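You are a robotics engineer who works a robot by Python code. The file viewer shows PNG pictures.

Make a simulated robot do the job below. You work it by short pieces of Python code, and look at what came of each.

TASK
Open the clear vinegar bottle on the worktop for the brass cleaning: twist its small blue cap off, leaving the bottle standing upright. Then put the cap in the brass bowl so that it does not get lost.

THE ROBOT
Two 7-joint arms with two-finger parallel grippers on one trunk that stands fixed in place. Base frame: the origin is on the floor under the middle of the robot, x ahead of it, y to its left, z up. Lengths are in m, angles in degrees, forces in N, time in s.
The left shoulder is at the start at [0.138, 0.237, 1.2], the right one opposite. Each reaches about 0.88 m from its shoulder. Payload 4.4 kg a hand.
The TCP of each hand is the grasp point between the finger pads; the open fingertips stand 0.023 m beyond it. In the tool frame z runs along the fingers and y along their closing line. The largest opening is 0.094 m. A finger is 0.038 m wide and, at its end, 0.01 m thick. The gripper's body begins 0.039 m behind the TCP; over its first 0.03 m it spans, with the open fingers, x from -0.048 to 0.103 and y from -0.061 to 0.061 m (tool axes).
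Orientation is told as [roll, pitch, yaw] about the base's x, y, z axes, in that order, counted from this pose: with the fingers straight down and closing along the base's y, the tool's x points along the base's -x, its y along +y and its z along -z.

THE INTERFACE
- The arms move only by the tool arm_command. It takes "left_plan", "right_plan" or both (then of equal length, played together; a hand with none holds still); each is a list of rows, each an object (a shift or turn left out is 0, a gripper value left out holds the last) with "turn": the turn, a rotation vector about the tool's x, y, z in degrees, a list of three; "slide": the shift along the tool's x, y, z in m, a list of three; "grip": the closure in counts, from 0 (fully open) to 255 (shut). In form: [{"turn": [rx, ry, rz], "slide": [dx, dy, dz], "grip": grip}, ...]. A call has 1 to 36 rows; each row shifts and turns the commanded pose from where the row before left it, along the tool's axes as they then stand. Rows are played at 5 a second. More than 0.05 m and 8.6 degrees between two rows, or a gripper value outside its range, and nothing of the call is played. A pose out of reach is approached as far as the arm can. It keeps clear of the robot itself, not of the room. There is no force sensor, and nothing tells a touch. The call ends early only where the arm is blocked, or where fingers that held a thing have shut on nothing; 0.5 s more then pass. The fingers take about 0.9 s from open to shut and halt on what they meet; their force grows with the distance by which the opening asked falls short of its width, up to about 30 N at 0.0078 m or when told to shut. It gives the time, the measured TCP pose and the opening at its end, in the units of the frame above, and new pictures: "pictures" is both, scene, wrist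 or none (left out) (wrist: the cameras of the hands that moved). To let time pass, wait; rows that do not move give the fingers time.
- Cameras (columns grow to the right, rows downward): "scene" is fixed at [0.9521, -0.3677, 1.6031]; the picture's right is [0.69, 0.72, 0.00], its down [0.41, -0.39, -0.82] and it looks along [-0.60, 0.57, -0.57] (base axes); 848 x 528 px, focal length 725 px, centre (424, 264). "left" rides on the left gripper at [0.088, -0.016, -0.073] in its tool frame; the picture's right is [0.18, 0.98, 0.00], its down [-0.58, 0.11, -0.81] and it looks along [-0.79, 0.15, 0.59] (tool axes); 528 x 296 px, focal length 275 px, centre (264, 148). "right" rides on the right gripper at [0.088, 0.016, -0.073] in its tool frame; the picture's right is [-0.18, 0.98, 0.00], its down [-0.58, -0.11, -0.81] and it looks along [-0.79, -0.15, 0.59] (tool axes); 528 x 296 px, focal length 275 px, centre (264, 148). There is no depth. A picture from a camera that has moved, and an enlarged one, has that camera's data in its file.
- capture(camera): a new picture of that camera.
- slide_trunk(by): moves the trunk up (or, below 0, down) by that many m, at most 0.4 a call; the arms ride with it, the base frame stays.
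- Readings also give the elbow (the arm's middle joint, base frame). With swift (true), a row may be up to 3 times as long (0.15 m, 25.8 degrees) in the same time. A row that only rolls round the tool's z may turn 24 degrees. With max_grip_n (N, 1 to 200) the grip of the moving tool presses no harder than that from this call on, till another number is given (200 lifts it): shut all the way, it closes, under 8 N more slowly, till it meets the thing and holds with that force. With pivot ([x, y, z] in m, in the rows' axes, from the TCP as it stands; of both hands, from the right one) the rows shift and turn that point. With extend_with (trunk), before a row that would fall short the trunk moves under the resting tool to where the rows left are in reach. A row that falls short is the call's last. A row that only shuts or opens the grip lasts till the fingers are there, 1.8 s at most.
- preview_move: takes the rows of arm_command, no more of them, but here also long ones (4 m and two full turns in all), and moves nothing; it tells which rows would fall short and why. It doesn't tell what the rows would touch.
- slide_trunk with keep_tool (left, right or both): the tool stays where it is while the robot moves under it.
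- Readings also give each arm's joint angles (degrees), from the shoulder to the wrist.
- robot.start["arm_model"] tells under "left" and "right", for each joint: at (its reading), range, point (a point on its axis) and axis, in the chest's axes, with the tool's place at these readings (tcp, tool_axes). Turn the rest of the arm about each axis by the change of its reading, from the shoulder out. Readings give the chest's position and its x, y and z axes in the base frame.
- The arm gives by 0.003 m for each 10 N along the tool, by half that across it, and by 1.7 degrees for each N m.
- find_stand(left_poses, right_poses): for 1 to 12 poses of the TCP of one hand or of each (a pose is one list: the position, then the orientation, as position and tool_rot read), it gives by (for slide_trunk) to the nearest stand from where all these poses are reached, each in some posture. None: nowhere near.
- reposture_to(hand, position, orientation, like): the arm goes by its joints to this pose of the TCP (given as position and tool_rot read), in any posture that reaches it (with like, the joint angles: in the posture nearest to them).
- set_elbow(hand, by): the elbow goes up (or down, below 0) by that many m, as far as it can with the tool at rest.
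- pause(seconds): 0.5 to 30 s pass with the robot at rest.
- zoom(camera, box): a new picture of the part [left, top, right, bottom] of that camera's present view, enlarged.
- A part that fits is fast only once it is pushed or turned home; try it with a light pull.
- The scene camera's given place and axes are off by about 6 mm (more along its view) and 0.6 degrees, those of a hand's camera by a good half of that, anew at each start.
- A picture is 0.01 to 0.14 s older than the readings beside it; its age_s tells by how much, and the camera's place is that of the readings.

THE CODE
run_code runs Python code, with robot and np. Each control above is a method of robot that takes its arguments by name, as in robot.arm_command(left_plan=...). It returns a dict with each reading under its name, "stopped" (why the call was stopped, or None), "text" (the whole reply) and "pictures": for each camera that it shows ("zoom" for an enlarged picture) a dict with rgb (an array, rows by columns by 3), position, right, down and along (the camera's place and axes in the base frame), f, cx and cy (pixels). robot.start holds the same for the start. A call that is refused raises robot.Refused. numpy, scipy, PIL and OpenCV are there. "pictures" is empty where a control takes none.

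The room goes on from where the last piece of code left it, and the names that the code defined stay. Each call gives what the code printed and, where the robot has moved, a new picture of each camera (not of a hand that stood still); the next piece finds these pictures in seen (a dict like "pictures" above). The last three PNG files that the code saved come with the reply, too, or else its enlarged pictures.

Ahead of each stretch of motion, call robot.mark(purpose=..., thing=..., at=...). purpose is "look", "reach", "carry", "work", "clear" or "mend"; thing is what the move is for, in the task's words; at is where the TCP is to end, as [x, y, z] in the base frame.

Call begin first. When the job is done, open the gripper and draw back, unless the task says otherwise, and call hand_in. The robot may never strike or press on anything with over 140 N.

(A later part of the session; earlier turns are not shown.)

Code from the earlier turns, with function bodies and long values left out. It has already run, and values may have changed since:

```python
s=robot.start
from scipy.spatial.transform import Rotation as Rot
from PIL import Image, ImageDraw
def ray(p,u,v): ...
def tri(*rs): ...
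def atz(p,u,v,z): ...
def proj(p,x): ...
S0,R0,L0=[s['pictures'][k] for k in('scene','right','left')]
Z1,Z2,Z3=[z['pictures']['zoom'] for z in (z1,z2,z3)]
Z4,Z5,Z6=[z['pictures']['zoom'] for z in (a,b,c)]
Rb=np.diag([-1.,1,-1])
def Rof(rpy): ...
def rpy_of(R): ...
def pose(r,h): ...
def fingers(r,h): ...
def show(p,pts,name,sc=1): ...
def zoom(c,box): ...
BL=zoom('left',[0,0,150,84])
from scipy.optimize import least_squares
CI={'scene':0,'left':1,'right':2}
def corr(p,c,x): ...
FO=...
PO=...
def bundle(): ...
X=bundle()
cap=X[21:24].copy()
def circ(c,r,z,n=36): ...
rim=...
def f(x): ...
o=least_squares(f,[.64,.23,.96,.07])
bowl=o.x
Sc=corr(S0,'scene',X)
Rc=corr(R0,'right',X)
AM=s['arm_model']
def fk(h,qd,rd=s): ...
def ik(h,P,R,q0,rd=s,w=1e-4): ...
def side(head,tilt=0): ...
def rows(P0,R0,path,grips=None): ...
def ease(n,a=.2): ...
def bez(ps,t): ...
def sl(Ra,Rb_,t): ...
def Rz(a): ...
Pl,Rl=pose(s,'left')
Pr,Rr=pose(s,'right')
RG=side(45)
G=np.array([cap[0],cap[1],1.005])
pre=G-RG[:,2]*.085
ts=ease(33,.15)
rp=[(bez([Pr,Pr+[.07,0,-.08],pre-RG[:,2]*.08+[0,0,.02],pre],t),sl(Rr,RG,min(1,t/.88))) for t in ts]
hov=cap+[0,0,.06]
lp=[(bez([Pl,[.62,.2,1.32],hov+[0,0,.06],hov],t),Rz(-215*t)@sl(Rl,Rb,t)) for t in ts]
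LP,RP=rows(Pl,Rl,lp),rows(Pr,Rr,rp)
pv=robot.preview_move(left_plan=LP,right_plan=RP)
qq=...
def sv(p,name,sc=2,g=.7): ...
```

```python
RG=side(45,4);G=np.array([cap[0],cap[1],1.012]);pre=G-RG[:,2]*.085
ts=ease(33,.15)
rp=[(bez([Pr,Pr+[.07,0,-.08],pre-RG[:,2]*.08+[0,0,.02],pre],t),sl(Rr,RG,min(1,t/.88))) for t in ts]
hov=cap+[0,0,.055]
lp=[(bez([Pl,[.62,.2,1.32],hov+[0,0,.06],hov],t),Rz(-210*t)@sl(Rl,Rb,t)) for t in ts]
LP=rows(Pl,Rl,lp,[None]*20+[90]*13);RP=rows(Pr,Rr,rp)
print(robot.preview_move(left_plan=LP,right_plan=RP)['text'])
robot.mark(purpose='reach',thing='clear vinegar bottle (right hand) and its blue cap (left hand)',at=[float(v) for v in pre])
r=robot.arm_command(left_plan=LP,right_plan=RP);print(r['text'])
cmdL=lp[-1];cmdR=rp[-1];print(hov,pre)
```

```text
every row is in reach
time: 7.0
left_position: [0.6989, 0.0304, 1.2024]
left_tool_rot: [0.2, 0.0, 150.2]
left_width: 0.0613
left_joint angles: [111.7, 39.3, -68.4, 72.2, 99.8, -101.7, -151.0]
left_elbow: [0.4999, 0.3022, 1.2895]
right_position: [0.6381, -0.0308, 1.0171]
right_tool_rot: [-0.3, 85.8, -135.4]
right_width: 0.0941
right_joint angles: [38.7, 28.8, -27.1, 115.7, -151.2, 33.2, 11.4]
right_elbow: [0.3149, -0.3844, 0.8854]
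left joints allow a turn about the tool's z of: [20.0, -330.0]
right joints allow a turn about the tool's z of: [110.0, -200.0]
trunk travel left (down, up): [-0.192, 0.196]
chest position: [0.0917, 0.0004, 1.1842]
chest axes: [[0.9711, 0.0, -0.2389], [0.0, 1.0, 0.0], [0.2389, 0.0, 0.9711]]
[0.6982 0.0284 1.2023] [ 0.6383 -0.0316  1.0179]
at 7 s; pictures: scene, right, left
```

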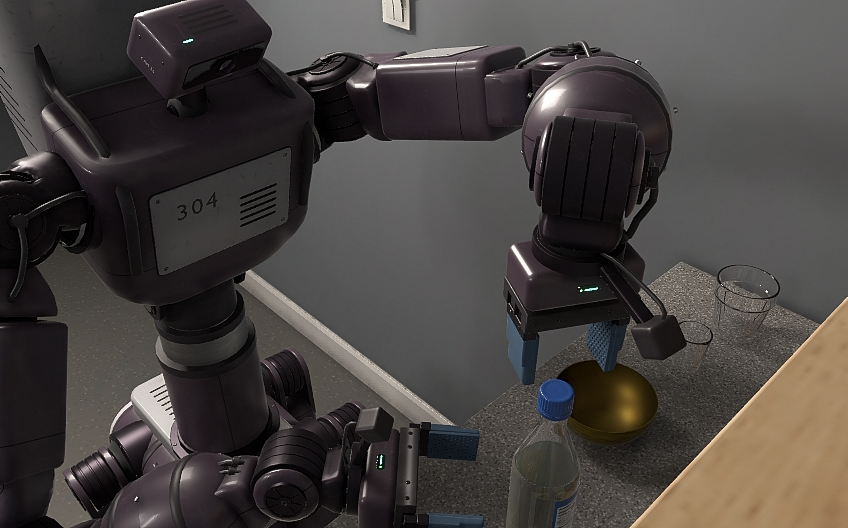

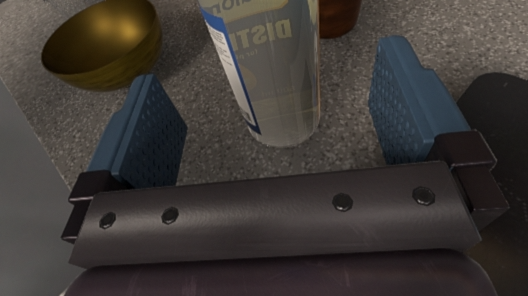

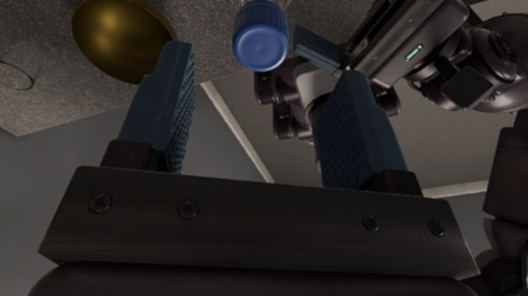

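```python
r1=r
C1=zoom('left',[200,10,324,80]);sv(C1,'a.png',2,.9)
R1=zoom('right',[130,0,410,157]);
S1=zoom('scene',[470,300,680,430]);sv(S1,'c.png',1,.7)
show(corr(R1,'right',X),circ(cap,.032,.91)+circ(cap,.032,1.012),'b.png',2)
print(proj(corr(C1,'left',X),cap)*2)
print(proj(corr(S1,'scene',X),fingers(r1,'left')))
def clear(qq):
    pts=fk('right',qq)[2];o=[]
    for t in np.linspace(0,1,7):
        p=pts[4]*(1-t)+pts[5]*t;o.append(np.hypot(max(0,.519-p[0]),max(0,p[2]-.91)))
    return np.array(o)
print(clear(r1['right_joint angles']))
for hd,tl in((45,4),(45,8),(40,8),(52,8)):
    qq=np.array(r1['right_joint angles'])
    for t in np.linspace(0,1,8): qq,e=ik('right',pre+(G+[0,0,.006]-pre)*t,side(45+(hd-45)*t,4+(tl-4)*t),qq)
    print(hd,tl,qq.round(),fk('right',qq)[2][3],clear(qq))
pts=fk('left',r1['left_joint angles'])[2]
for t in np.linspace(0,1,6):
    p=pts[4]*(1-t)+pts[5]*t;print(t,proj(Sc,p),(p-Sc['position'])@Sc['along']*74/725)
```

```text
[551.4158 329.066 ]
[[469.3523 174.2274]
 [506.3989 230.6084]
 [545.2864 289.7911]
 [205.5296 218.7147]
 [236.7811 277.301 ]
 [269.6169 338.8572]]
[0.1221 0.1042 0.0915 0.0865 0.0905 0.1023 0.1197]
45 4 [  48.   21.  -30.  101. -153.   30.   10.] [ 0.3645 -0.3223  0.9013] [0.0712 0.0579 0.0567 0.0683 0.0853 0.1023 0.1193]
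45 8 [  49.   22.  -30.  102. -152.   35.   11.] [ 0.3716 -0.3247  0.908 ] [0.0686 0.0603 0.0641 0.0782 0.0957 0.1131 0.1306]
40 8 [  47.   18.  -27.  103. -160.   39.   13.] [ 0.3586 -0.3011  0.8914] [0.0771 0.0633 0.0616 0.0729 0.0917 0.1111 0.1306]
52 8 [  53.   29.  -36.  100. -138.   29.    6.] [ 0.3915 -0.3568  0.9394] [0.066  0.0666 0.0759 0.0895 0.1032 0.1169 0.1306]
0.0 [601.6029 108.8035] 0.07417366540594557
0.2 [599.6808 117.4974] 0.06988249362642879
0.4 [597.5071 127.329 ] 0.06559132184691199
0.6000000000000001 [595.0292 138.537 ] 0.0613001500673952
0.8 [592.1782 151.4323] 0.05700897828787841
1.0 [588.8631 166.427 ] 0.05271780650836163
at 7 s; pictures: a.png, c.png, b.png
```

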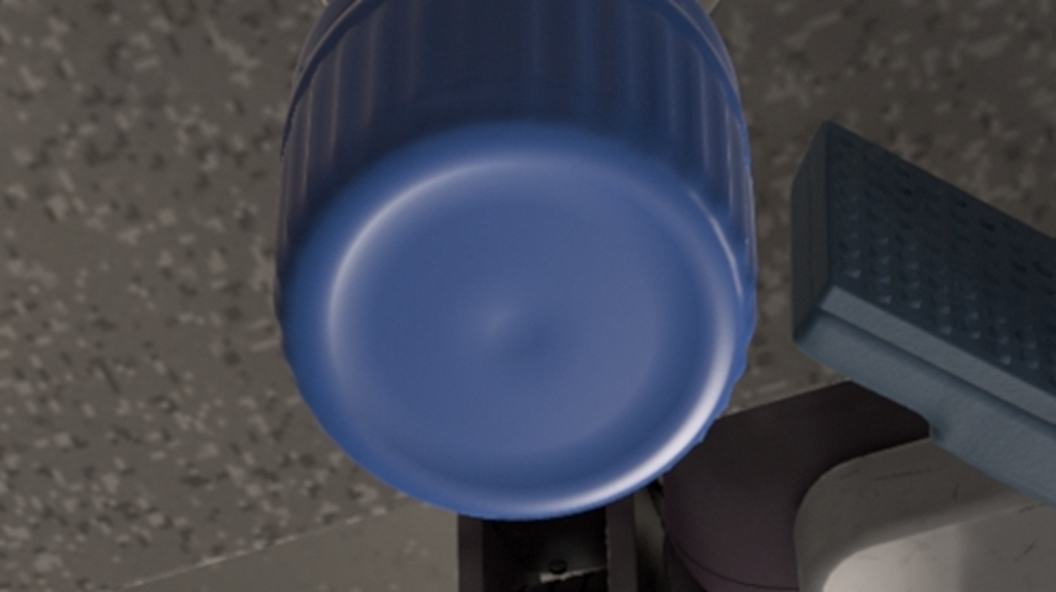

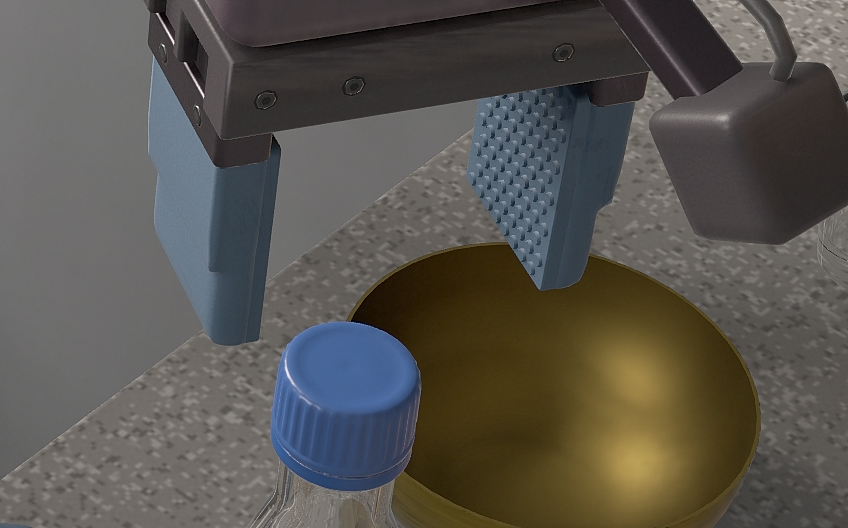

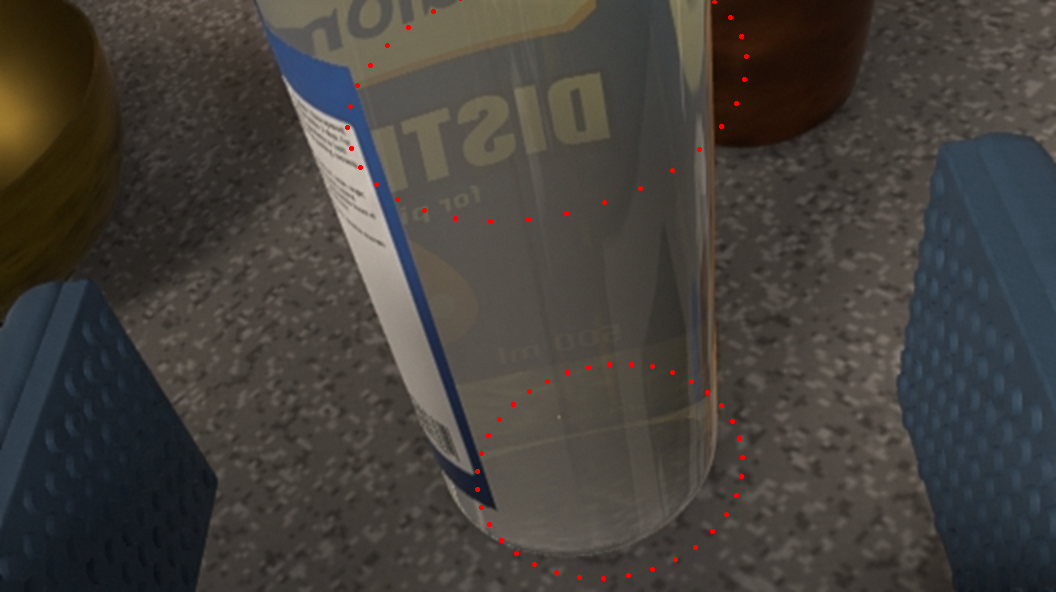

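```python
FO+=[(S1,'scene',r1,'left',-1,-1,468,177),(S1,'scene',r1,'left',1,-1,541,290),(S1,'scene',r1,'left',1,1,261,340)]
PO['cap']+=[(C1,'left',518/2,333/2)]
SIL=[(R1,'right',u/2,v/2) for u,v in[(287,90),(365,285),(440,470),(712,50),(716,250),(717,420)]]+[(Z1,'scene',u,v) for u,v in[(200,400),(189,520),(391,420),(375,520)]]+[(BL,'left',u/2,v/2) for u,v in[(455,3),(300,178),(640,358),(720,225)]]
def bundle():
    names=list(PO)
    x0=np.concatenate([np.zeros(21)]+[tri(*[ray(p,u,v) for p,c,u,v in PO[n]])[0] for n in names]+[[.032]])
    def res(x):
        r=list(x[0:3]/np.array([.005,.005,.009]))+list(x[3:6]/np.radians(.5))
        for k in(6,12): r+=list(x[k:k+3]/np.array([.003,.003,.004]))+list(x[k+3:k+6]/np.radians(.3))
        r+=[x[18]/.0007,(x[19]-.001)/.001,x[20]/.0007]
        for p,c,rd,h,sx,sy,u,v in FO:
            P,R=pose(rd,h);X=P+R@np.array([sx*(.019+x[18]),sy*(rd[h+'_width']/2+x[19]),.023+x[20]])
            pc=corr(p,c,x);d=(X-pc['position'])@pc['along']
            r+=list((proj(pc,X)-[u,v])/p['f']*d/(.0002 if c==h else .0009))
        for i,n in enumerate(names):
            X=x[21+3*i:24+3*i]
            for p,c,u,v in PO[n]:
                pc=corr(p,c,x);d=(X-pc['position'])@pc['along']
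                r+=list((proj(pc,X)-[u,v])/p['f']*d/((.0006+.002*d*(c!='scene')) if n.startswith('cap') else .002))
        for p,c,u,v in SIL:
            o,d=ray(corr(p,c,x),u,v);d=d[:2]/np.linalg.norm(d[:2]);e=x[21:23]-o[:2]
            r.append((abs(e[0]*d[1]-e[1]*d[0])-x[-1])/.0015)
        return np.array(r)
    o=least_squares(res,x0,x_scale=.001)
    sd=np.sqrt(np.diag(np.linalg.inv(o.jac.T@o.jac)))
    print('cost',o.cost,'fg',o.x[18:21],'rad',o.x[-1]);print(o.fun.round(1))
    for c,i in CI.items(): print(c,o.x[6*i:6*i+3],np.degrees(o.x[6*i+3:6*i+6]))
    for i,n in enumerate(names): print(n,o.x[21+3*i:24+3*i],sd[21+3*i:24+3*i])
    return o.x
X=bundle();cap=X[21:24].copy()
show(corr(R1,'right',X),circ(cap,X[-1],.92)+circ(cap,X[-1],1.012),'b.png',2)
show(corr(C1,'left',X),circ(cap,.015,cap[2]-.002)+circ(cap,.0155,cap[2]-.018)+[cap],'a.png',2)
show(corr(S1,'scene',X),circ(cap,.015,cap[2]-.002)+circ(cap,.0155,cap[2]-.018)+[cap]+fingers(r1,'left'),'c.png',1)
for h,p in(('left',C1),('right',R1),):
    P,R=pose(r1,h);print(R.T@(p['position']-P),R.T@p['along'])
for h,p in(('left',L0),('right',R0),):
    P,R=pose(s,h);print(R.T@(p['position']-P),R.T@p['along'])
```

```text
cost 15.06497949251302 fg [-0.0005  0.0006  0.0001] rad 0.03272860363347142
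[-0.3  0.8 -0.6 -0.3 -0.8  0.1 -0.2  0.3  1.4  0.4  1.3 -0.1 -1.4  0.7
 -0.   0.4  0.2  0.1 -0.8 -0.4  0.1  0.1  0.1  0.1 -0.   0.6 -0.2  0.1
 -0.1 -0.6  0.7 -0.3  0.7  0.6 -0.8 -0.5  1.7  0.5  0.2 -0.5 -1.1 -0.1
  0.4 -0.5 -0.2  0.2  0.3 -0.4 -0.4  0.6  0.   0.6 -0.1  0.4 -0.2 -0.4
 -0.5  1.2 -1.1 -1.4  0.8  0.  -0.  -0.  -0.  -0.3  0.2  0.2  0.3  0.8
  0.8  0.6 -0.8 -0.8 -1.1  0.  -0.1  0.5  1.  -0.2 -0.2  0.  -0.3]
scene [-0.0016  0.0041 -0.0051] [-0.1455 -0.3931  0.0293]
left [-0.0005  0.0008  0.0055] [ 0.1296  0.3962 -0.0234]
right [-0.0041  0.0021 -0.0002] [0.1199 0.0599 0.0357]
cap [0.696  0.0326 1.1437] [0.0005 0.0006 0.0011]
g1 [0.6564 0.4092 0.9679] [0.0018 0.0024 0.0029]
g2 [0.6657 0.529  0.9981] [0.0018 0.0029 0.003 ]
[ 0.0882 -0.0153 -0.0735] [-0.7931  0.1482  0.5907]
[ 0.0887  0.0154 -0.0724] [-0.7921 -0.1484  0.5921]
[ 0.0886 -0.0163 -0.0751] [-0.7914  0.147   0.5933]
[ 0.0874  0.0188 -0.0737] [-0.7932 -0.1489  0.5904]
at 7 s; pictures: b.png, a.png, c.png
```

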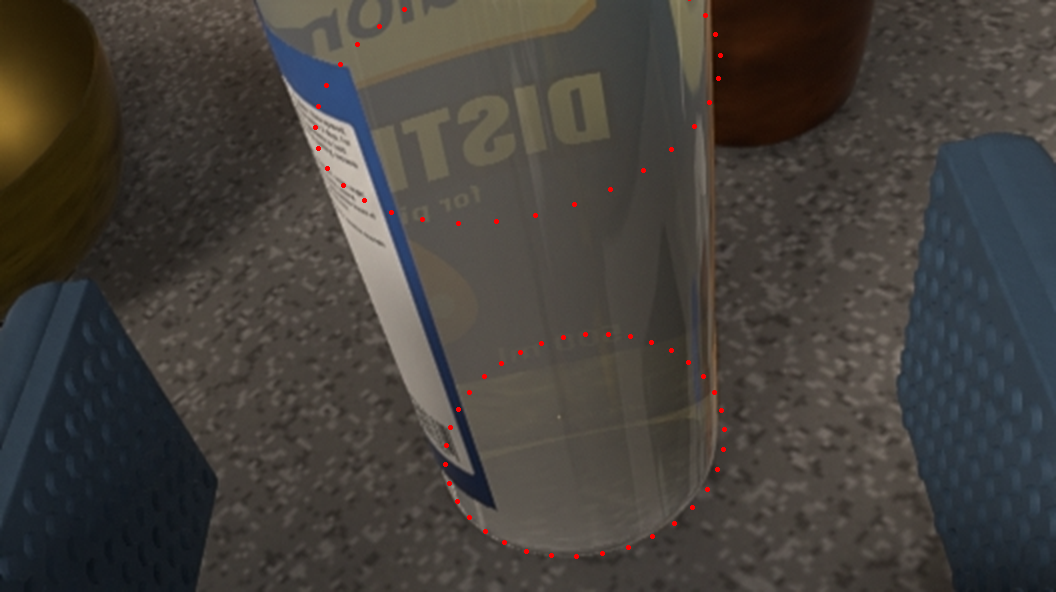

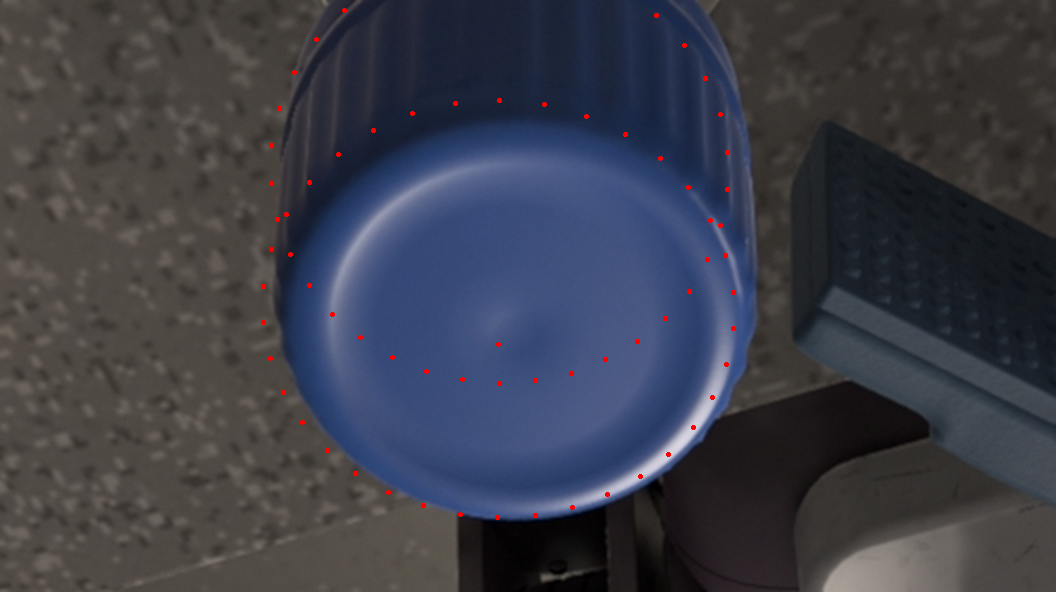

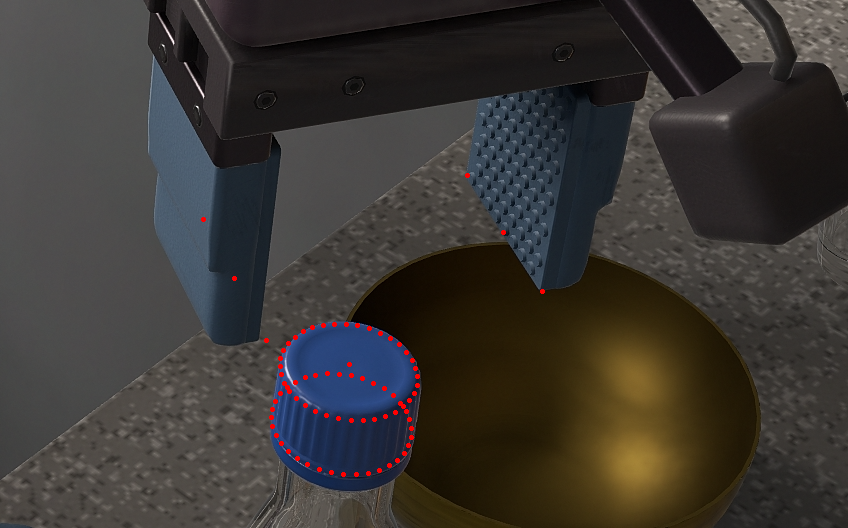

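```python
Sc=corr(S0,'scene',X);print([atz(Sc,u,v,.917) for u,v in[(681,262),(458,427),(325,527)]])
def clear(qq):
    pts=fk('right',qq)[2];o=[]
    for t in np.linspace(-.2,1,7):
        p=pts[4]*(1-t)+pts[5]*t;o.append(np.hypot(max(0,.52-p[0]),max(0,p[2]-.917)))
    return np.array(o)
Pr,Rr=pose(r1,'right')
for hd,tl,z in((45,10,1.025),(55,10,1.025),(55,12,1.028),(60,10,1.025),(65,10,1.025)):
    qq=np.array(r1['right_joint angles']);Gx=np.array([.696,.0322,z])-side(hd,tl)[:,2]*.005
    for t in np.linspace(0,1,12): qq,e=ik('right',Pr+(Gx-Pr)*t,sl(Rr,side(hd,tl),t),qq)
    print(hd,tl,qq.round(),fk('right',qq)[2][3],clear(qq))
```

```text
[array([0.5242, 0.6224, 0.917 ]), array([0.523 , 0.0917, 0.917 ]), array([ 0.5241, -0.1172,  0.917 ])]
45 10 [  50.   23.  -30.  104. -152.   39.   12.] [ 0.3751 -0.3255  0.9114] [0.088  0.0684 0.0617 0.0717 0.0926 0.1148 0.137 ]
55 10 [  56.   32.  -38.  101. -132.   30.    5.] [ 0.4014 -0.3688  0.9567] [0.075  0.0696 0.0755 0.0899 0.1056 0.1213 0.137 ]
55 12 [  56.   32.  -37.  101. -132.   33.    5.] [ 0.4044 -0.3674  0.9595] [0.0752 0.0725 0.0807 0.0963 0.1128 0.1293 0.1458]
60 10 [  60.   37.  -43.   99. -119.   24.   -2.] [ 0.4161 -0.3878  0.9881] [0.0843 0.0845 0.0924 0.1035 0.1147 0.1259 0.137 ]
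65 10 [  64.   40.  -49.   97. -101.   19.  -16.] [ 0.4282 -0.3992  1.0163] [0.1008 0.1023 0.1088 0.1159 0.1229 0.13   0.137 ]
at 7 s; pictures: none, as the robot has not moved
```

```python
ax=np.array([.696,.0322,1.022]);RG=side(62,10);G=ax-RG[:,2]*.005
ts=ease(12,.25);rp=[];off=Pr-(np.array([ax[0],ax[1],1.012])-side(45,4)[:,2]*.085)
for t in ts:
    k=1-(1-t)**2;R=side(45+17*k,4+6*k)
    rp.append((ax+[0,0,-.01*(1-k)]-R[:,2]*(.085-.08*t**1.3)+off*(1-k),R))
qq=np.array(r1['right_joint angles'])
for P,R in rp: qq,e=ik('right',P,R,qq);print(P,clear(qq).min().round(3),end=' | ')
RP=rows(Pr,Rr,rp)+[{'grip':255}]
pv=robot.preview_move(right_plan=RP)['text'];print(pv)
assert 'every row' in pv
robot.mark(purpose='reach',thing='clear vinegar bottle',at=[float(v) for v in G])
r=robot.arm_command(right_plan=RP);print(r['text'],G)
```

```text
[ 0.639  -0.031   1.0178] 0.082 | [ 0.6423 -0.0308  1.0197] 0.082 | [ 0.6483 -0.0289  1.0223] 0.081 | [ 0.6555 -0.0249  1.0247] 0.083 | [ 0.6623 -0.0193  1.0263] 0.085 | [ 0.6688 -0.0125  1.0271] 0.088 | [ 0.6748 -0.0047  1.0271] 0.09 | [0.6804 0.0039 1.0266] 0.092 | [0.6858 0.0132 1.0254] 0.093 | [0.6902 0.0212 1.0241] 0.092 | [0.6928 0.0262 1.0232] 0.091 | [0.6937 0.0279 1.0229] 0.09 | every row is in reach
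time: 10.9
left_position: [0.6988, 0.0303, 1.2026]
left_tool_rot: [0.2, 0.0, 150.3]
left_width: 0.0613
left_joint angles: [111.6, 39.2, -68.4, 72.1, 99.8, -101.7, -151.0]
left_elbow: [0.4986, 0.3002, 1.2899]
right_position: [0.6944, 0.0266, 1.0241]
right_tool_rot: [0.1, 80.2, -117.7]
right_width: 0.0638
right_joint angles: [63.4, 40.0, -49.4, 98.0, -112.8, 18.5, -4.4]
right_elbow: [0.4256, -0.3953, 1.0142]
right joints allow a turn about the tool's z of: [210.0, -230.0]
trunk travel left (down, up): [-0.192, 0.196]
chest position: [0.0914, 0.0003, 1.1847]
chest axes: [[0.9714, 0.0, -0.2373], [0.0, 1.0, 0.0001], [0.2373, -0.0001, 0.9714]] [0.6937 0.0279 1.0229]
at 11 s; pictures: scene, right
```

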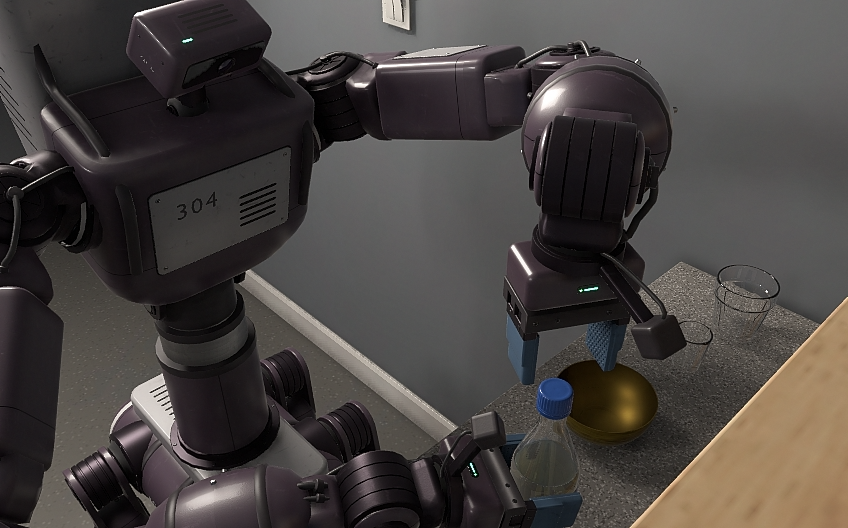

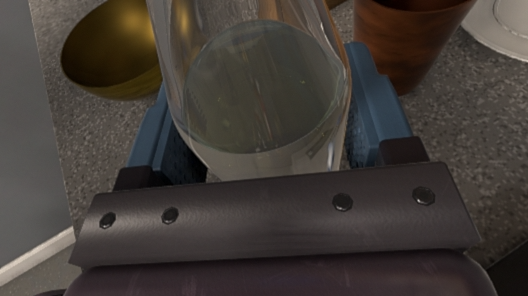

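```python
r2=r
C2=zoom('left',[200,10,324,80]);sv(C2,'a.png',2,.9)
S2=zoom('scene',[470,300,680,430]);sv(S2,'c.png',1,.7)
print(C1['position'],C2['position'])
```

```text
[0.7832 0.0001 1.2758] [ 0.7833 -0.      1.2759]
at 11 s; pictures: a.png, c.png
```

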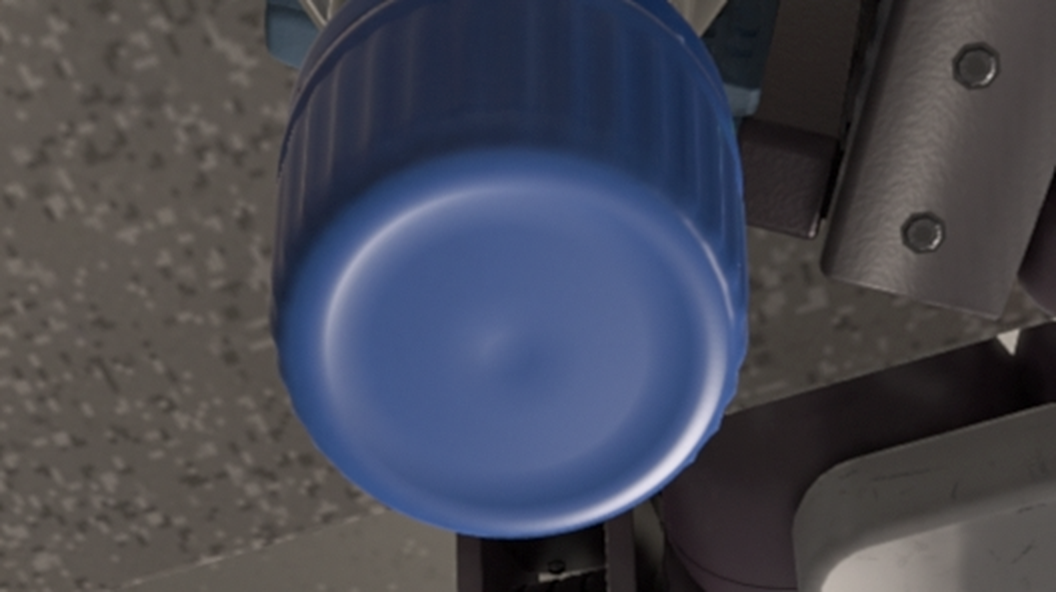

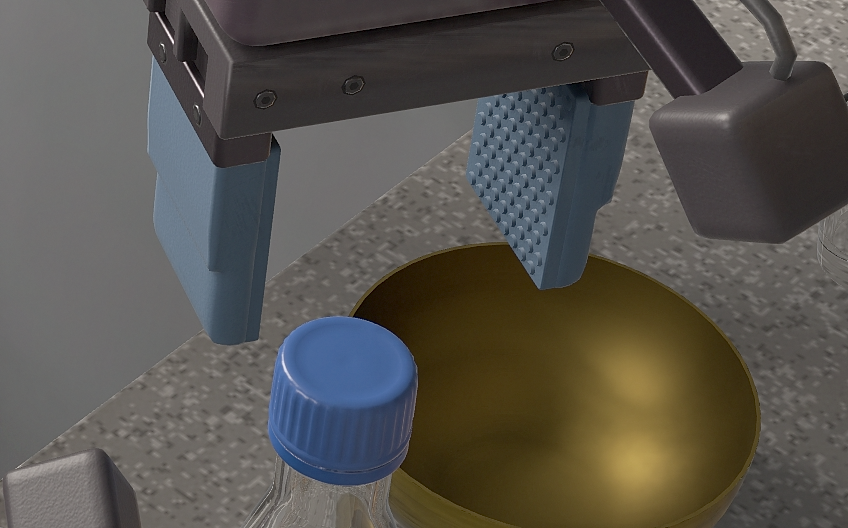

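```python
c2=atz(corr(C2,'left',X),512/2,355/2,1.1442);print(c2,tri(ray(corr(C2,'left',X),256,177.5),ray(corr(S2,'scene',X),347,356)))
Pl,Rl=pose(r2,'left')
T=np.array([c2[0],c2[1]+.0003,1.1522]);RT=Rof([0,0,138])
lp=[(np.array([*(Pl+(T-Pl)*min(1,1.6*t))[:2],Pl[2]+(T[2]-Pl[2])*t]),sl(Rl,RT,t)) for t in ease(6,.3)]
LP=rows(Pl,Rl,lp,[120]*6)+[{'grip':255}]
pv=robot.preview_move(left_plan=LP+[{'turn':[0,0,-15]}]*22)['text'];print(pv)
robot.mark(purpose='reach',thing='small blue cap',at=[float(v) for v in T])
r=robot.arm_command(left_plan=LP);print(r['text'],T)
r3=r
C3=zoom('left',[160,60,360,172]);sv(C3,'a.png',2,.8)
S3=zoom('scene',[485,350,635,443]);sv(S3,'c.png',1,.7)
```

```text
[0.6953 0.0318 1.1442] (array([0.6963, 0.0313, 1.1468]), [0.0006, 0.0006])
every row is in reach
time: 13.6
left_position: [0.6966, 0.0307, 1.1534]
left_tool_rot: [0.0, -0.1, 137.8]
left_width: 0.0306
left_joint angles: [107.7, 39.9, -69.9, 76.4, 97.8, -97.8, -161.7]
left_elbow: [0.503, 0.3106, 1.2663]
right_position: [0.6942, 0.0264, 1.0241]
right_tool_rot: [0.2, 80.3, -117.6]
right_width: 0.0638
right_joint angles: [63.4, 40.0, -49.2, 98.2, -113.0, 18.5, -4.3]
right_elbow: [0.4277, -0.4013, 1.0139]
left joints allow a turn about the tool's z of: [10.0, -340.0]
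trunk travel left (down, up): [-0.192, 0.196]
chest position: [0.0918, 0.0004, 1.1841]
chest axes: [[0.971, 0.0, -0.2392], [0.0, 1.0, 0.0], [0.2392, 0.0, 0.971]] [0.6953 0.0321 1.1522]
at 14 s; pictures: scene, left, a.png, c.png
```

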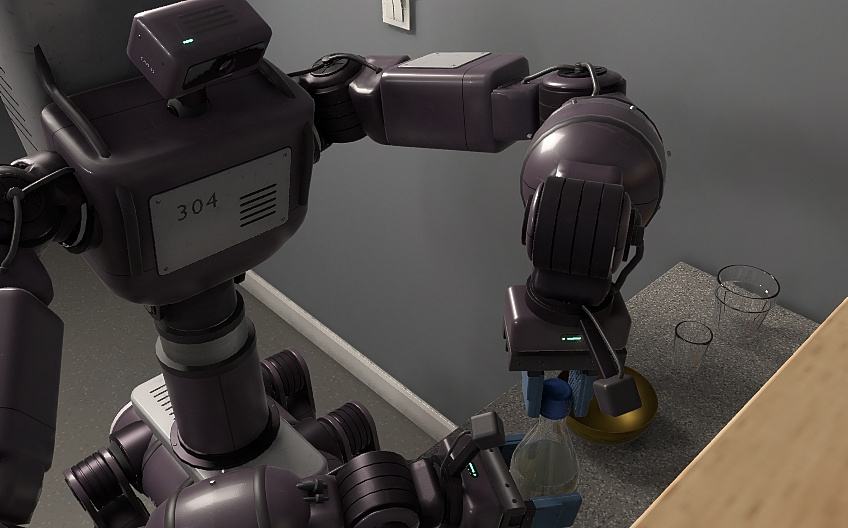

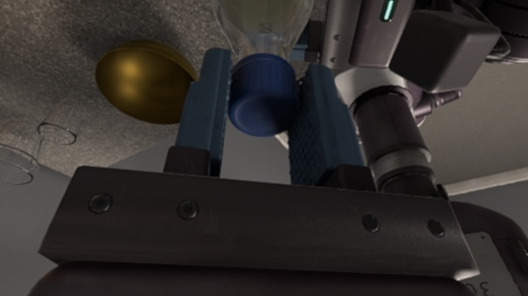

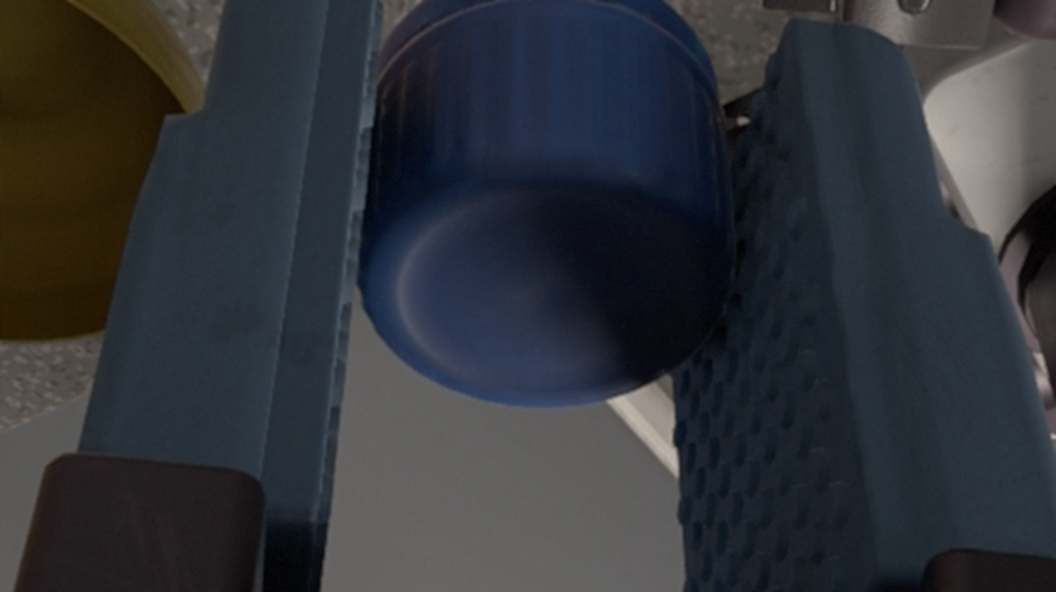

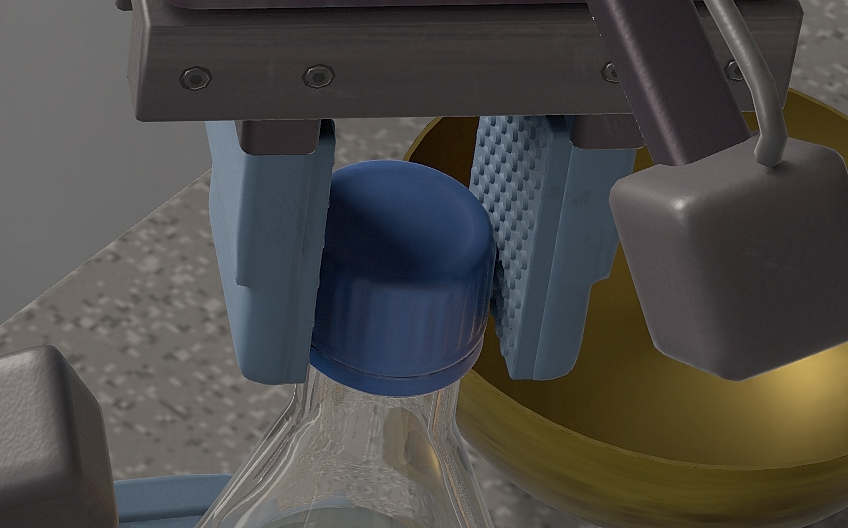

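```python
Pl,Rl=pose(r3,'left')
c3=atz(corr(C3,'left',X),540/2,300/2,1.1448);off=Rl.T@(c3-Pl);print(off)
assert abs(off[0])<.003
robot.mark(purpose='work',thing='small blue cap',at=[float(v) for v in Pl+[0,0,.001]])
LP=[{'turn':[0,0,-a],'slide':[0,0,-a/360*.003]} for a in(4,8,12,15,15,15,15,12,6)]
r=robot.arm_command(left_plan=LP);print(r['text'])
sv(zoom('left',[160,40,360,152]),'a.png',2,.8)
sv(zoom('scene',[460,350,660,475]),'c.png',1,.7)
sv(robot.capture(camera='right')['pictures']['right'],'b.png',1,1)
```

```text
[-0.0011  0.0004  0.0086]
time: 15.9
left_position: [0.6969, 0.0317, 1.1547]
left_tool_rot: [0.3, -0.2, -119.9]
left_width: 0.0306
left_joint angles: [109.6, 40.8, -73.1, 76.8, 100.0, -95.5, -59.7]
left_elbow: [0.5005, 0.3141, 1.2772]
right_position: [0.6939, 0.0266, 1.0241]
right_tool_rot: [0.3, 80.2, -117.6]
right_width: 0.0638
right_joint angles: [63.4, 40.0, -49.2, 98.2, -112.9, 18.6, -4.3]
right_elbow: [0.4277, -0.4013, 1.0139]
left joints allow a turn about the tool's z of: [110.0, -260.0]
trunk travel left (down, up): [-0.192, 0.196]
chest position: [0.0918, 0.0004, 1.1841]
chest axes: [[0.971, 0.0, -0.2391], [0.0, 1.0, 0.0], [0.2391, 0.0, 0.971]]
at 16 s; pictures: scene, left, a.png, c.png, b.png
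```

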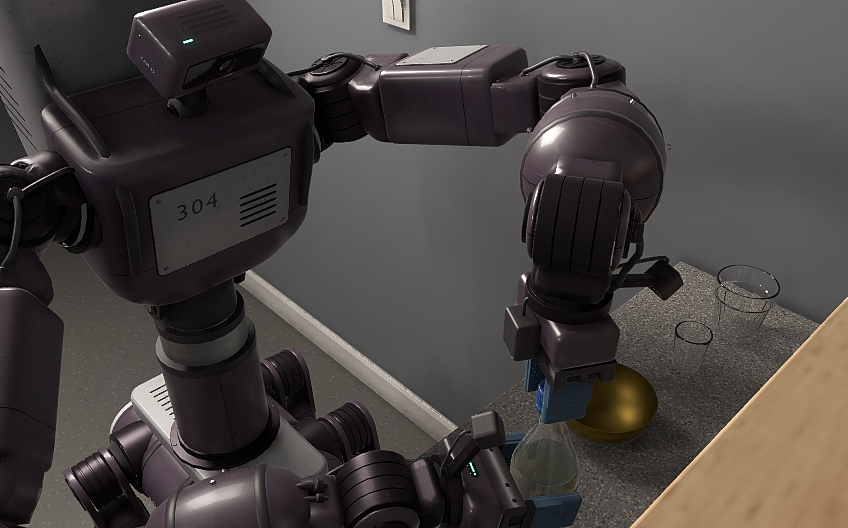

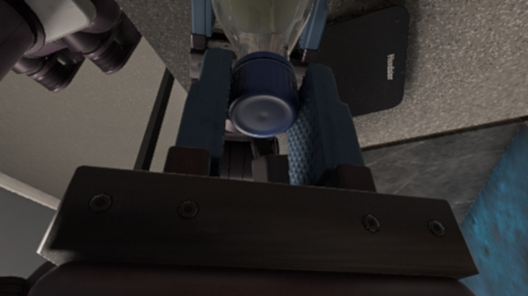

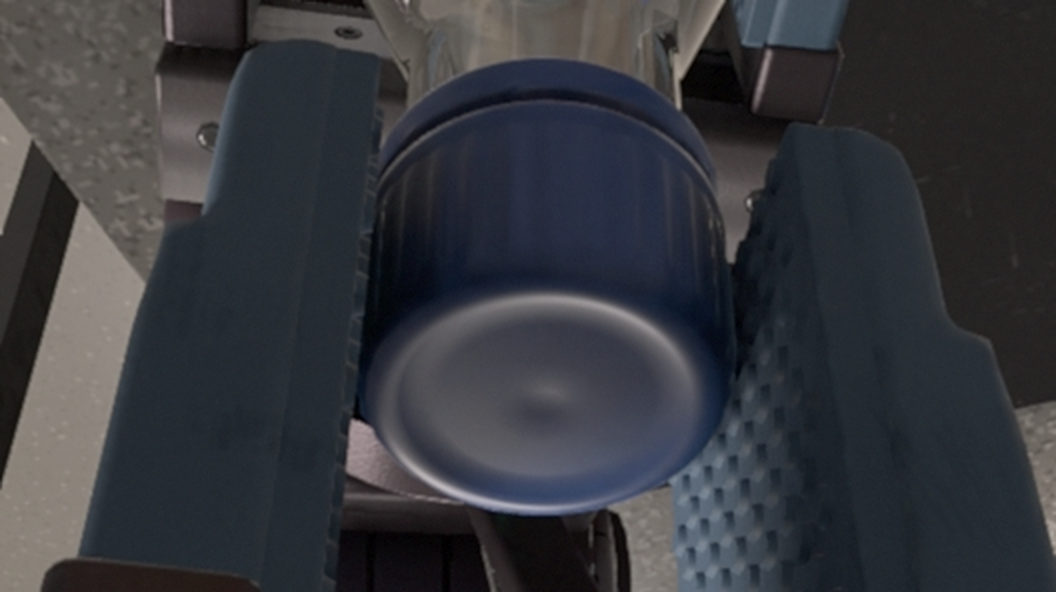

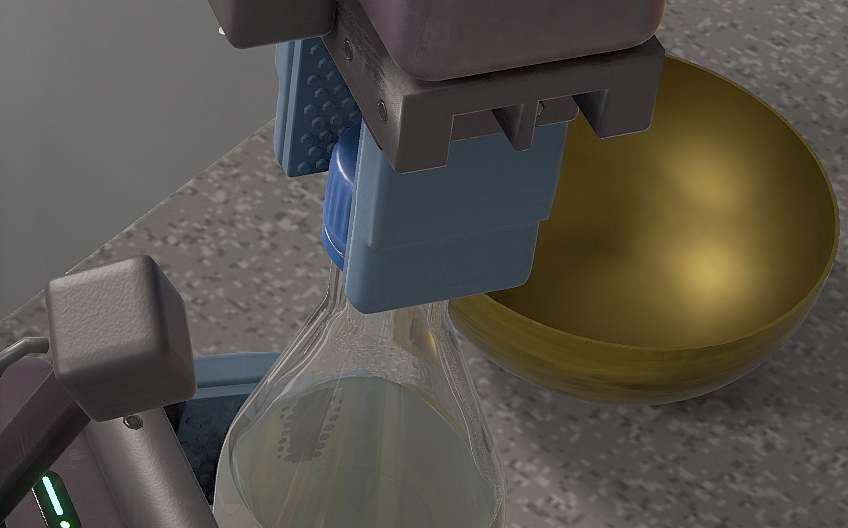

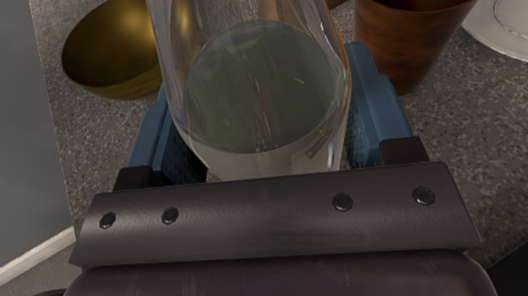

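```python
LP=[{'turn':[0,0,-a],'slide':[0,0,-a/360*.0032]} for a in [8,15]+[20]*9+[15,7]]
pv=robot.preview_move(left_plan=LP)['text'];print(pv);assert 'every row' in pv
robot.mark(purpose='work',thing='small blue cap',at=[.6967,.0315,1.1567])
r=robot.arm_command(left_plan=LP);print(r['text'])
sv(zoom('left',[160,30,360,142]),'a.png',2,.8)
sv(zoom('scene',[485,350,635,443]),'c.png',1,.7)
sv(robot.capture(camera='right')['pictures']['right'],'b.png',1,1)
```

```text
every row is in reach
time: 18.9
left_position: [0.6951, 0.0311, 1.1558]
left_tool_rot: [0.0, -0.1, 105.0]
left_width: 0.0306
left_joint angles: [120.0, 41.9, -90.9, 76.4, 112.7, -85.5, 162.1]
left_elbow: [0.4831, 0.3058, 1.3329]
right_position: [0.694, 0.027, 1.0242]
right_tool_rot: [0.1, 80.3, -117.8]
right_width: 0.0638
right_joint angles: [63.3, 40.0, -49.2, 98.1, -113.0, 18.5, -4.3]
right_elbow: [0.4246, -0.4004, 1.0121]
left joints allow a turn about the tool's z of: [330.0, -10.0]
trunk travel left (down, up): [-0.192, 0.196]
chest position: [0.0914, 0.0003, 1.1845]
chest axes: [[0.9713, 0.0, -0.2379], [0.0, 1.0, 0.0001], [0.2379, -0.0001, 0.9713]]
at 19 s; pictures: scene, left, a.png, c.png, b.png
```

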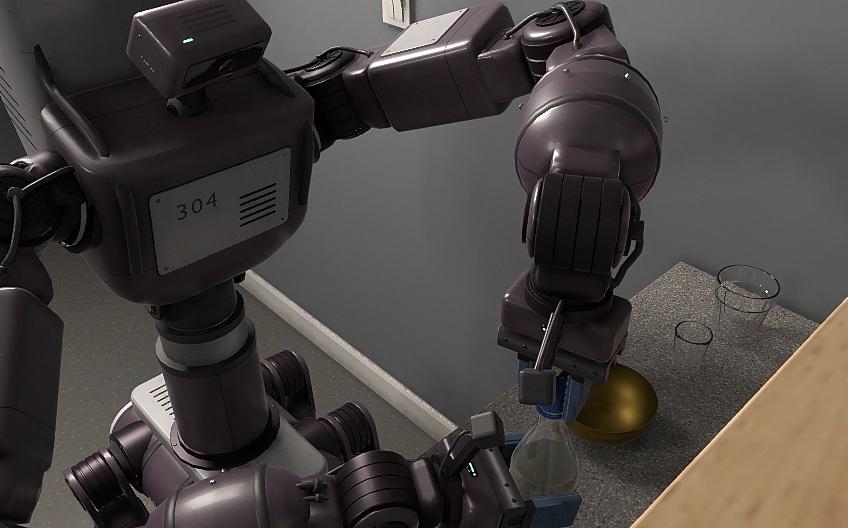

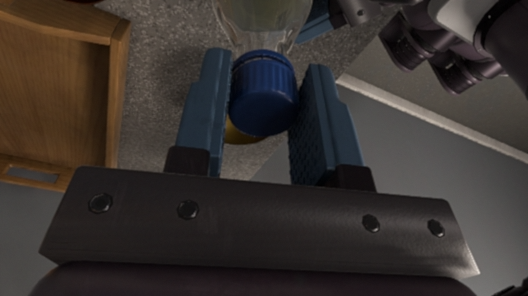

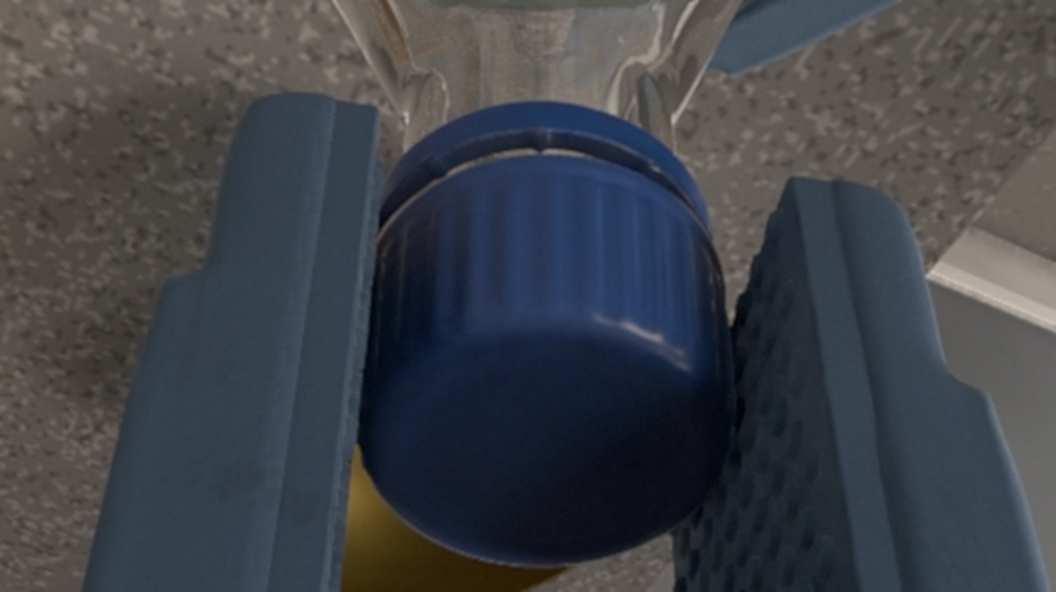

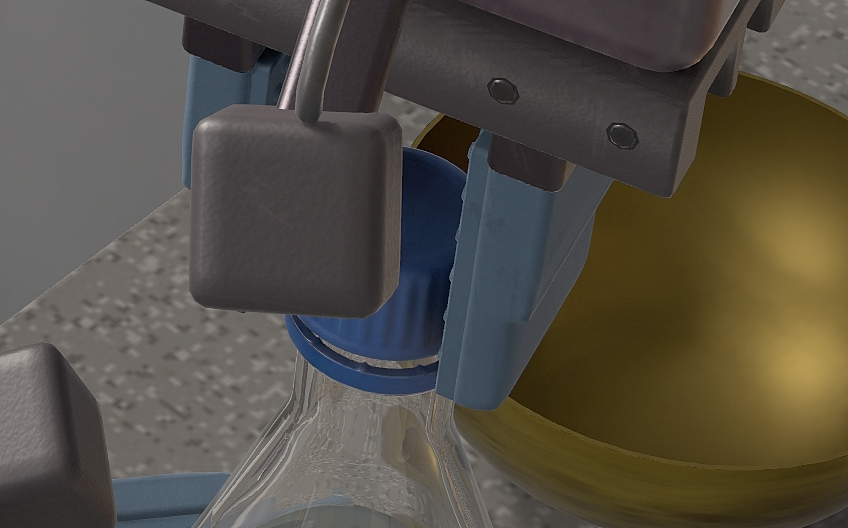

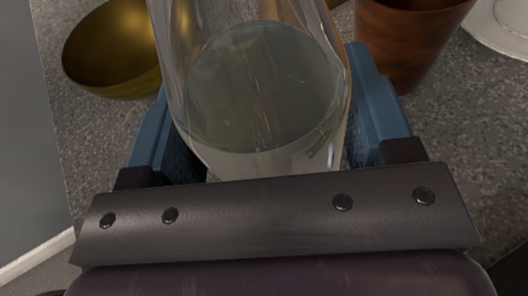

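```python
robot.mark(purpose='work',thing='small blue cap',at=[.6951,.0311,1.1593])
r=robot.arm_command(left_plan=[{'slide':[0,0,-.00175]}]*2);print(r['text'])
sv(zoom('left',[160,30,360,142]),'a.png',2,.8)
sv(zoom('scene',[485,350,635,443]),'c.png',1,.7)
```

```text
time: 19.7
left_position: [0.6955, 0.031, 1.1595]
left_tool_rot: [0.0, -0.1, 104.7]
left_width: 0.0306
left_joint angles: [120.2, 42.0, -90.7, 76.3, 112.8, -85.9, 161.8]
left_elbow: [0.4856, 0.3047, 1.3343]
right_position: [0.6942, 0.0273, 1.0241]
right_tool_rot: [-0.2, 80.0, -118.3]
right_width: 0.0638
right_joint angles: [63.3, 39.9, -49.2, 98.1, -113.0, 18.7, -4.2]
right_elbow: [0.4246, -0.4004, 1.0121]
left joints allow a turn about the tool's z of: [330.0, -10.0]
trunk travel left (down, up): [-0.192, 0.196]
chest position: [0.0915, 0.0003, 1.1846]
chest axes: [[0.9713, 0.0, -0.2379], [0.0, 1.0, 0.0001], [0.2379, -0.0001, 0.9713]]
at 20 s; pictures: scene, left, a.png, c.png
```

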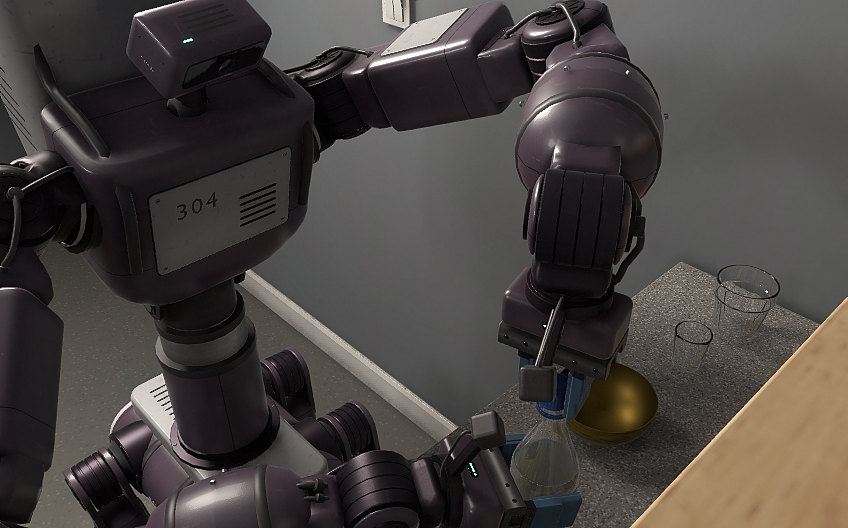

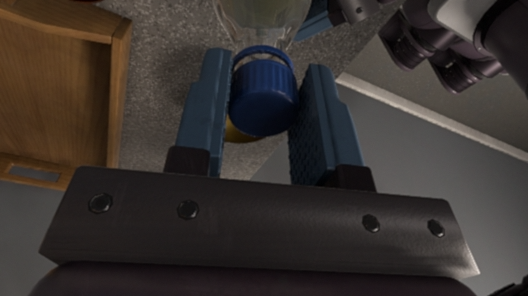

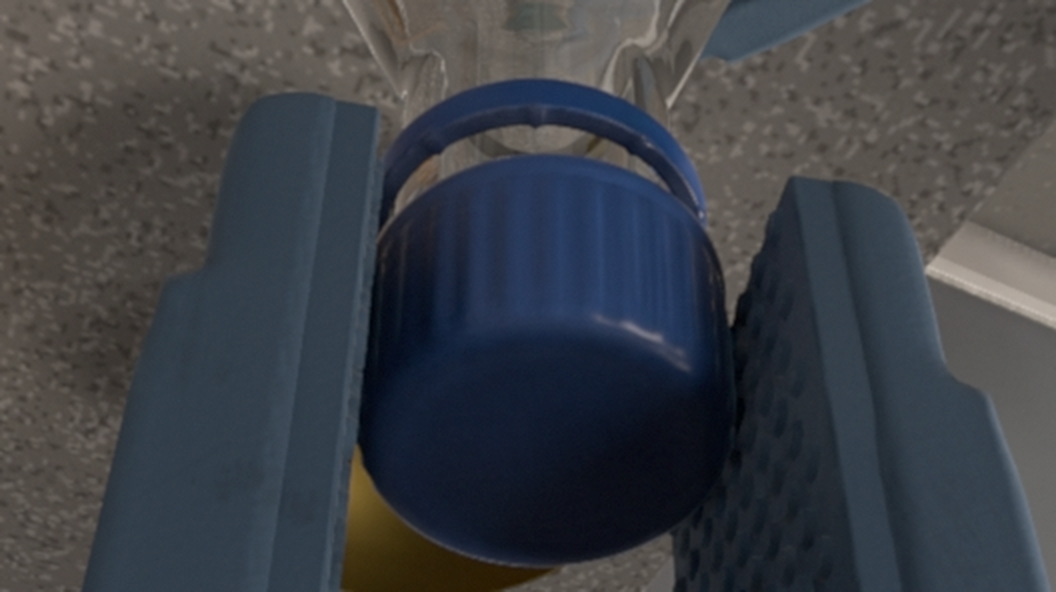

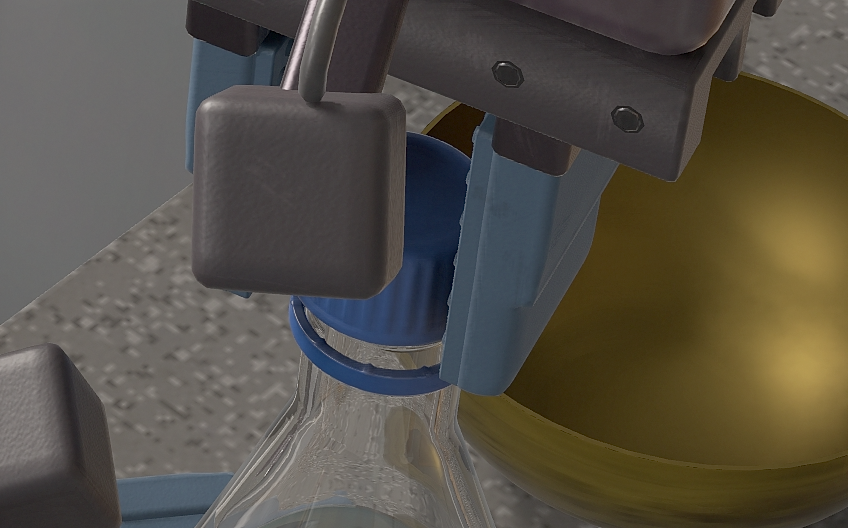

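```python
r4=r
RB=zoom('right',[30,0,210,101]);sv(RB,'b.png',2,.7)
rim2=rim+[(S2,'scene',[(362,300),(420,256),(490,243),(620,265),(700,316),(750,380),(761,425),(745,485)])]
def f(x):
    return [np.linalg.norm(atz(corr(p,c,X),u,v,x[2])[:2]-x[:2])-x[3] for p,c,l in rim2 for u,v in l]
o=least_squares(f,[.64,.23,.96,.07]);bowl=o.x;print('bowl',bowl,np.abs(o.fun).max())
pts=circ(bowl,bowl[3],bowl[2])+circ(bowl,.028,.915)
show(corr(RB,'right',X),pts,'b.png',2);show(corr(Z1,'scene',X),pts,'a.png')
Pl,Rl=pose(r4,'left')
H=np.array([bowl[0],bowl[1],1.01]);RH=Rof([0,0,45])
up=Pl+[0,0,.03]
lp=[(Pl+[0,0,d],Rl) for d in(.005,.016,.03)]
v=np.array([.45,.7,.9,1,1,1,1,1,1,1,.85,.6,.35,.15]);ts=np.cumsum(v)/v.sum()
lp+=[(bez([up,up+[0,.01,.06],H+[0,0,.27],H],t),sl(Rl,RH,t)) for t in ts]
LP=rows(Pl,Rl,lp);print([round(np.linalg.norm(x['slide']),3) for x in LP]);print(np.array([p for p,_ in lp]))
print(robot.preview_move(left_plan=LP+[{'slide':[0,0,.03]}]*2)['text'])
```

```text
bowl [0.6398 0.2291 0.9631 0.0631] 0.0025049388411218926
[np.float64(0.005), np.float64(0.011), np.float64(0.014), np.float64(0.008), np.float64(0.012), np.float64(0.018), np.float64(0.022), np.float64(0.025), np.float64(0.027), np.float64(0.029), np.float64(0.033), np.float64(0.038), np.float64(0.045), np.float64(0.046), np.float64(0.038), np.float64(0.024), np.float64(0.011)]
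[[0.6955 0.031  1.1645]
 [0.6955 0.031  1.1755]
 [0.6955 0.031  1.1895]
 [0.6952 0.0331 1.1967]
 [0.6938 0.0396 1.207 ]
 [0.6904 0.0528 1.2182]
 [0.685  0.0726 1.2268]
 [0.6784 0.0962 1.2303]
 [0.6711 0.1219 1.2273]
 [0.6635 0.1482 1.2166]
 [0.6562 0.1733 1.1972]
 [0.6497 0.1955 1.1676]
 [0.6445 0.2134 1.1268]
 [0.6414 0.2238 1.0823]
 [0.6402 0.2279 1.045 ]
 [0.6399 0.2289 1.0209]
 [0.6398 0.2291 1.01  ]]
every row is in reach
at 20 s; pictures: scene, b.png, a.png
```

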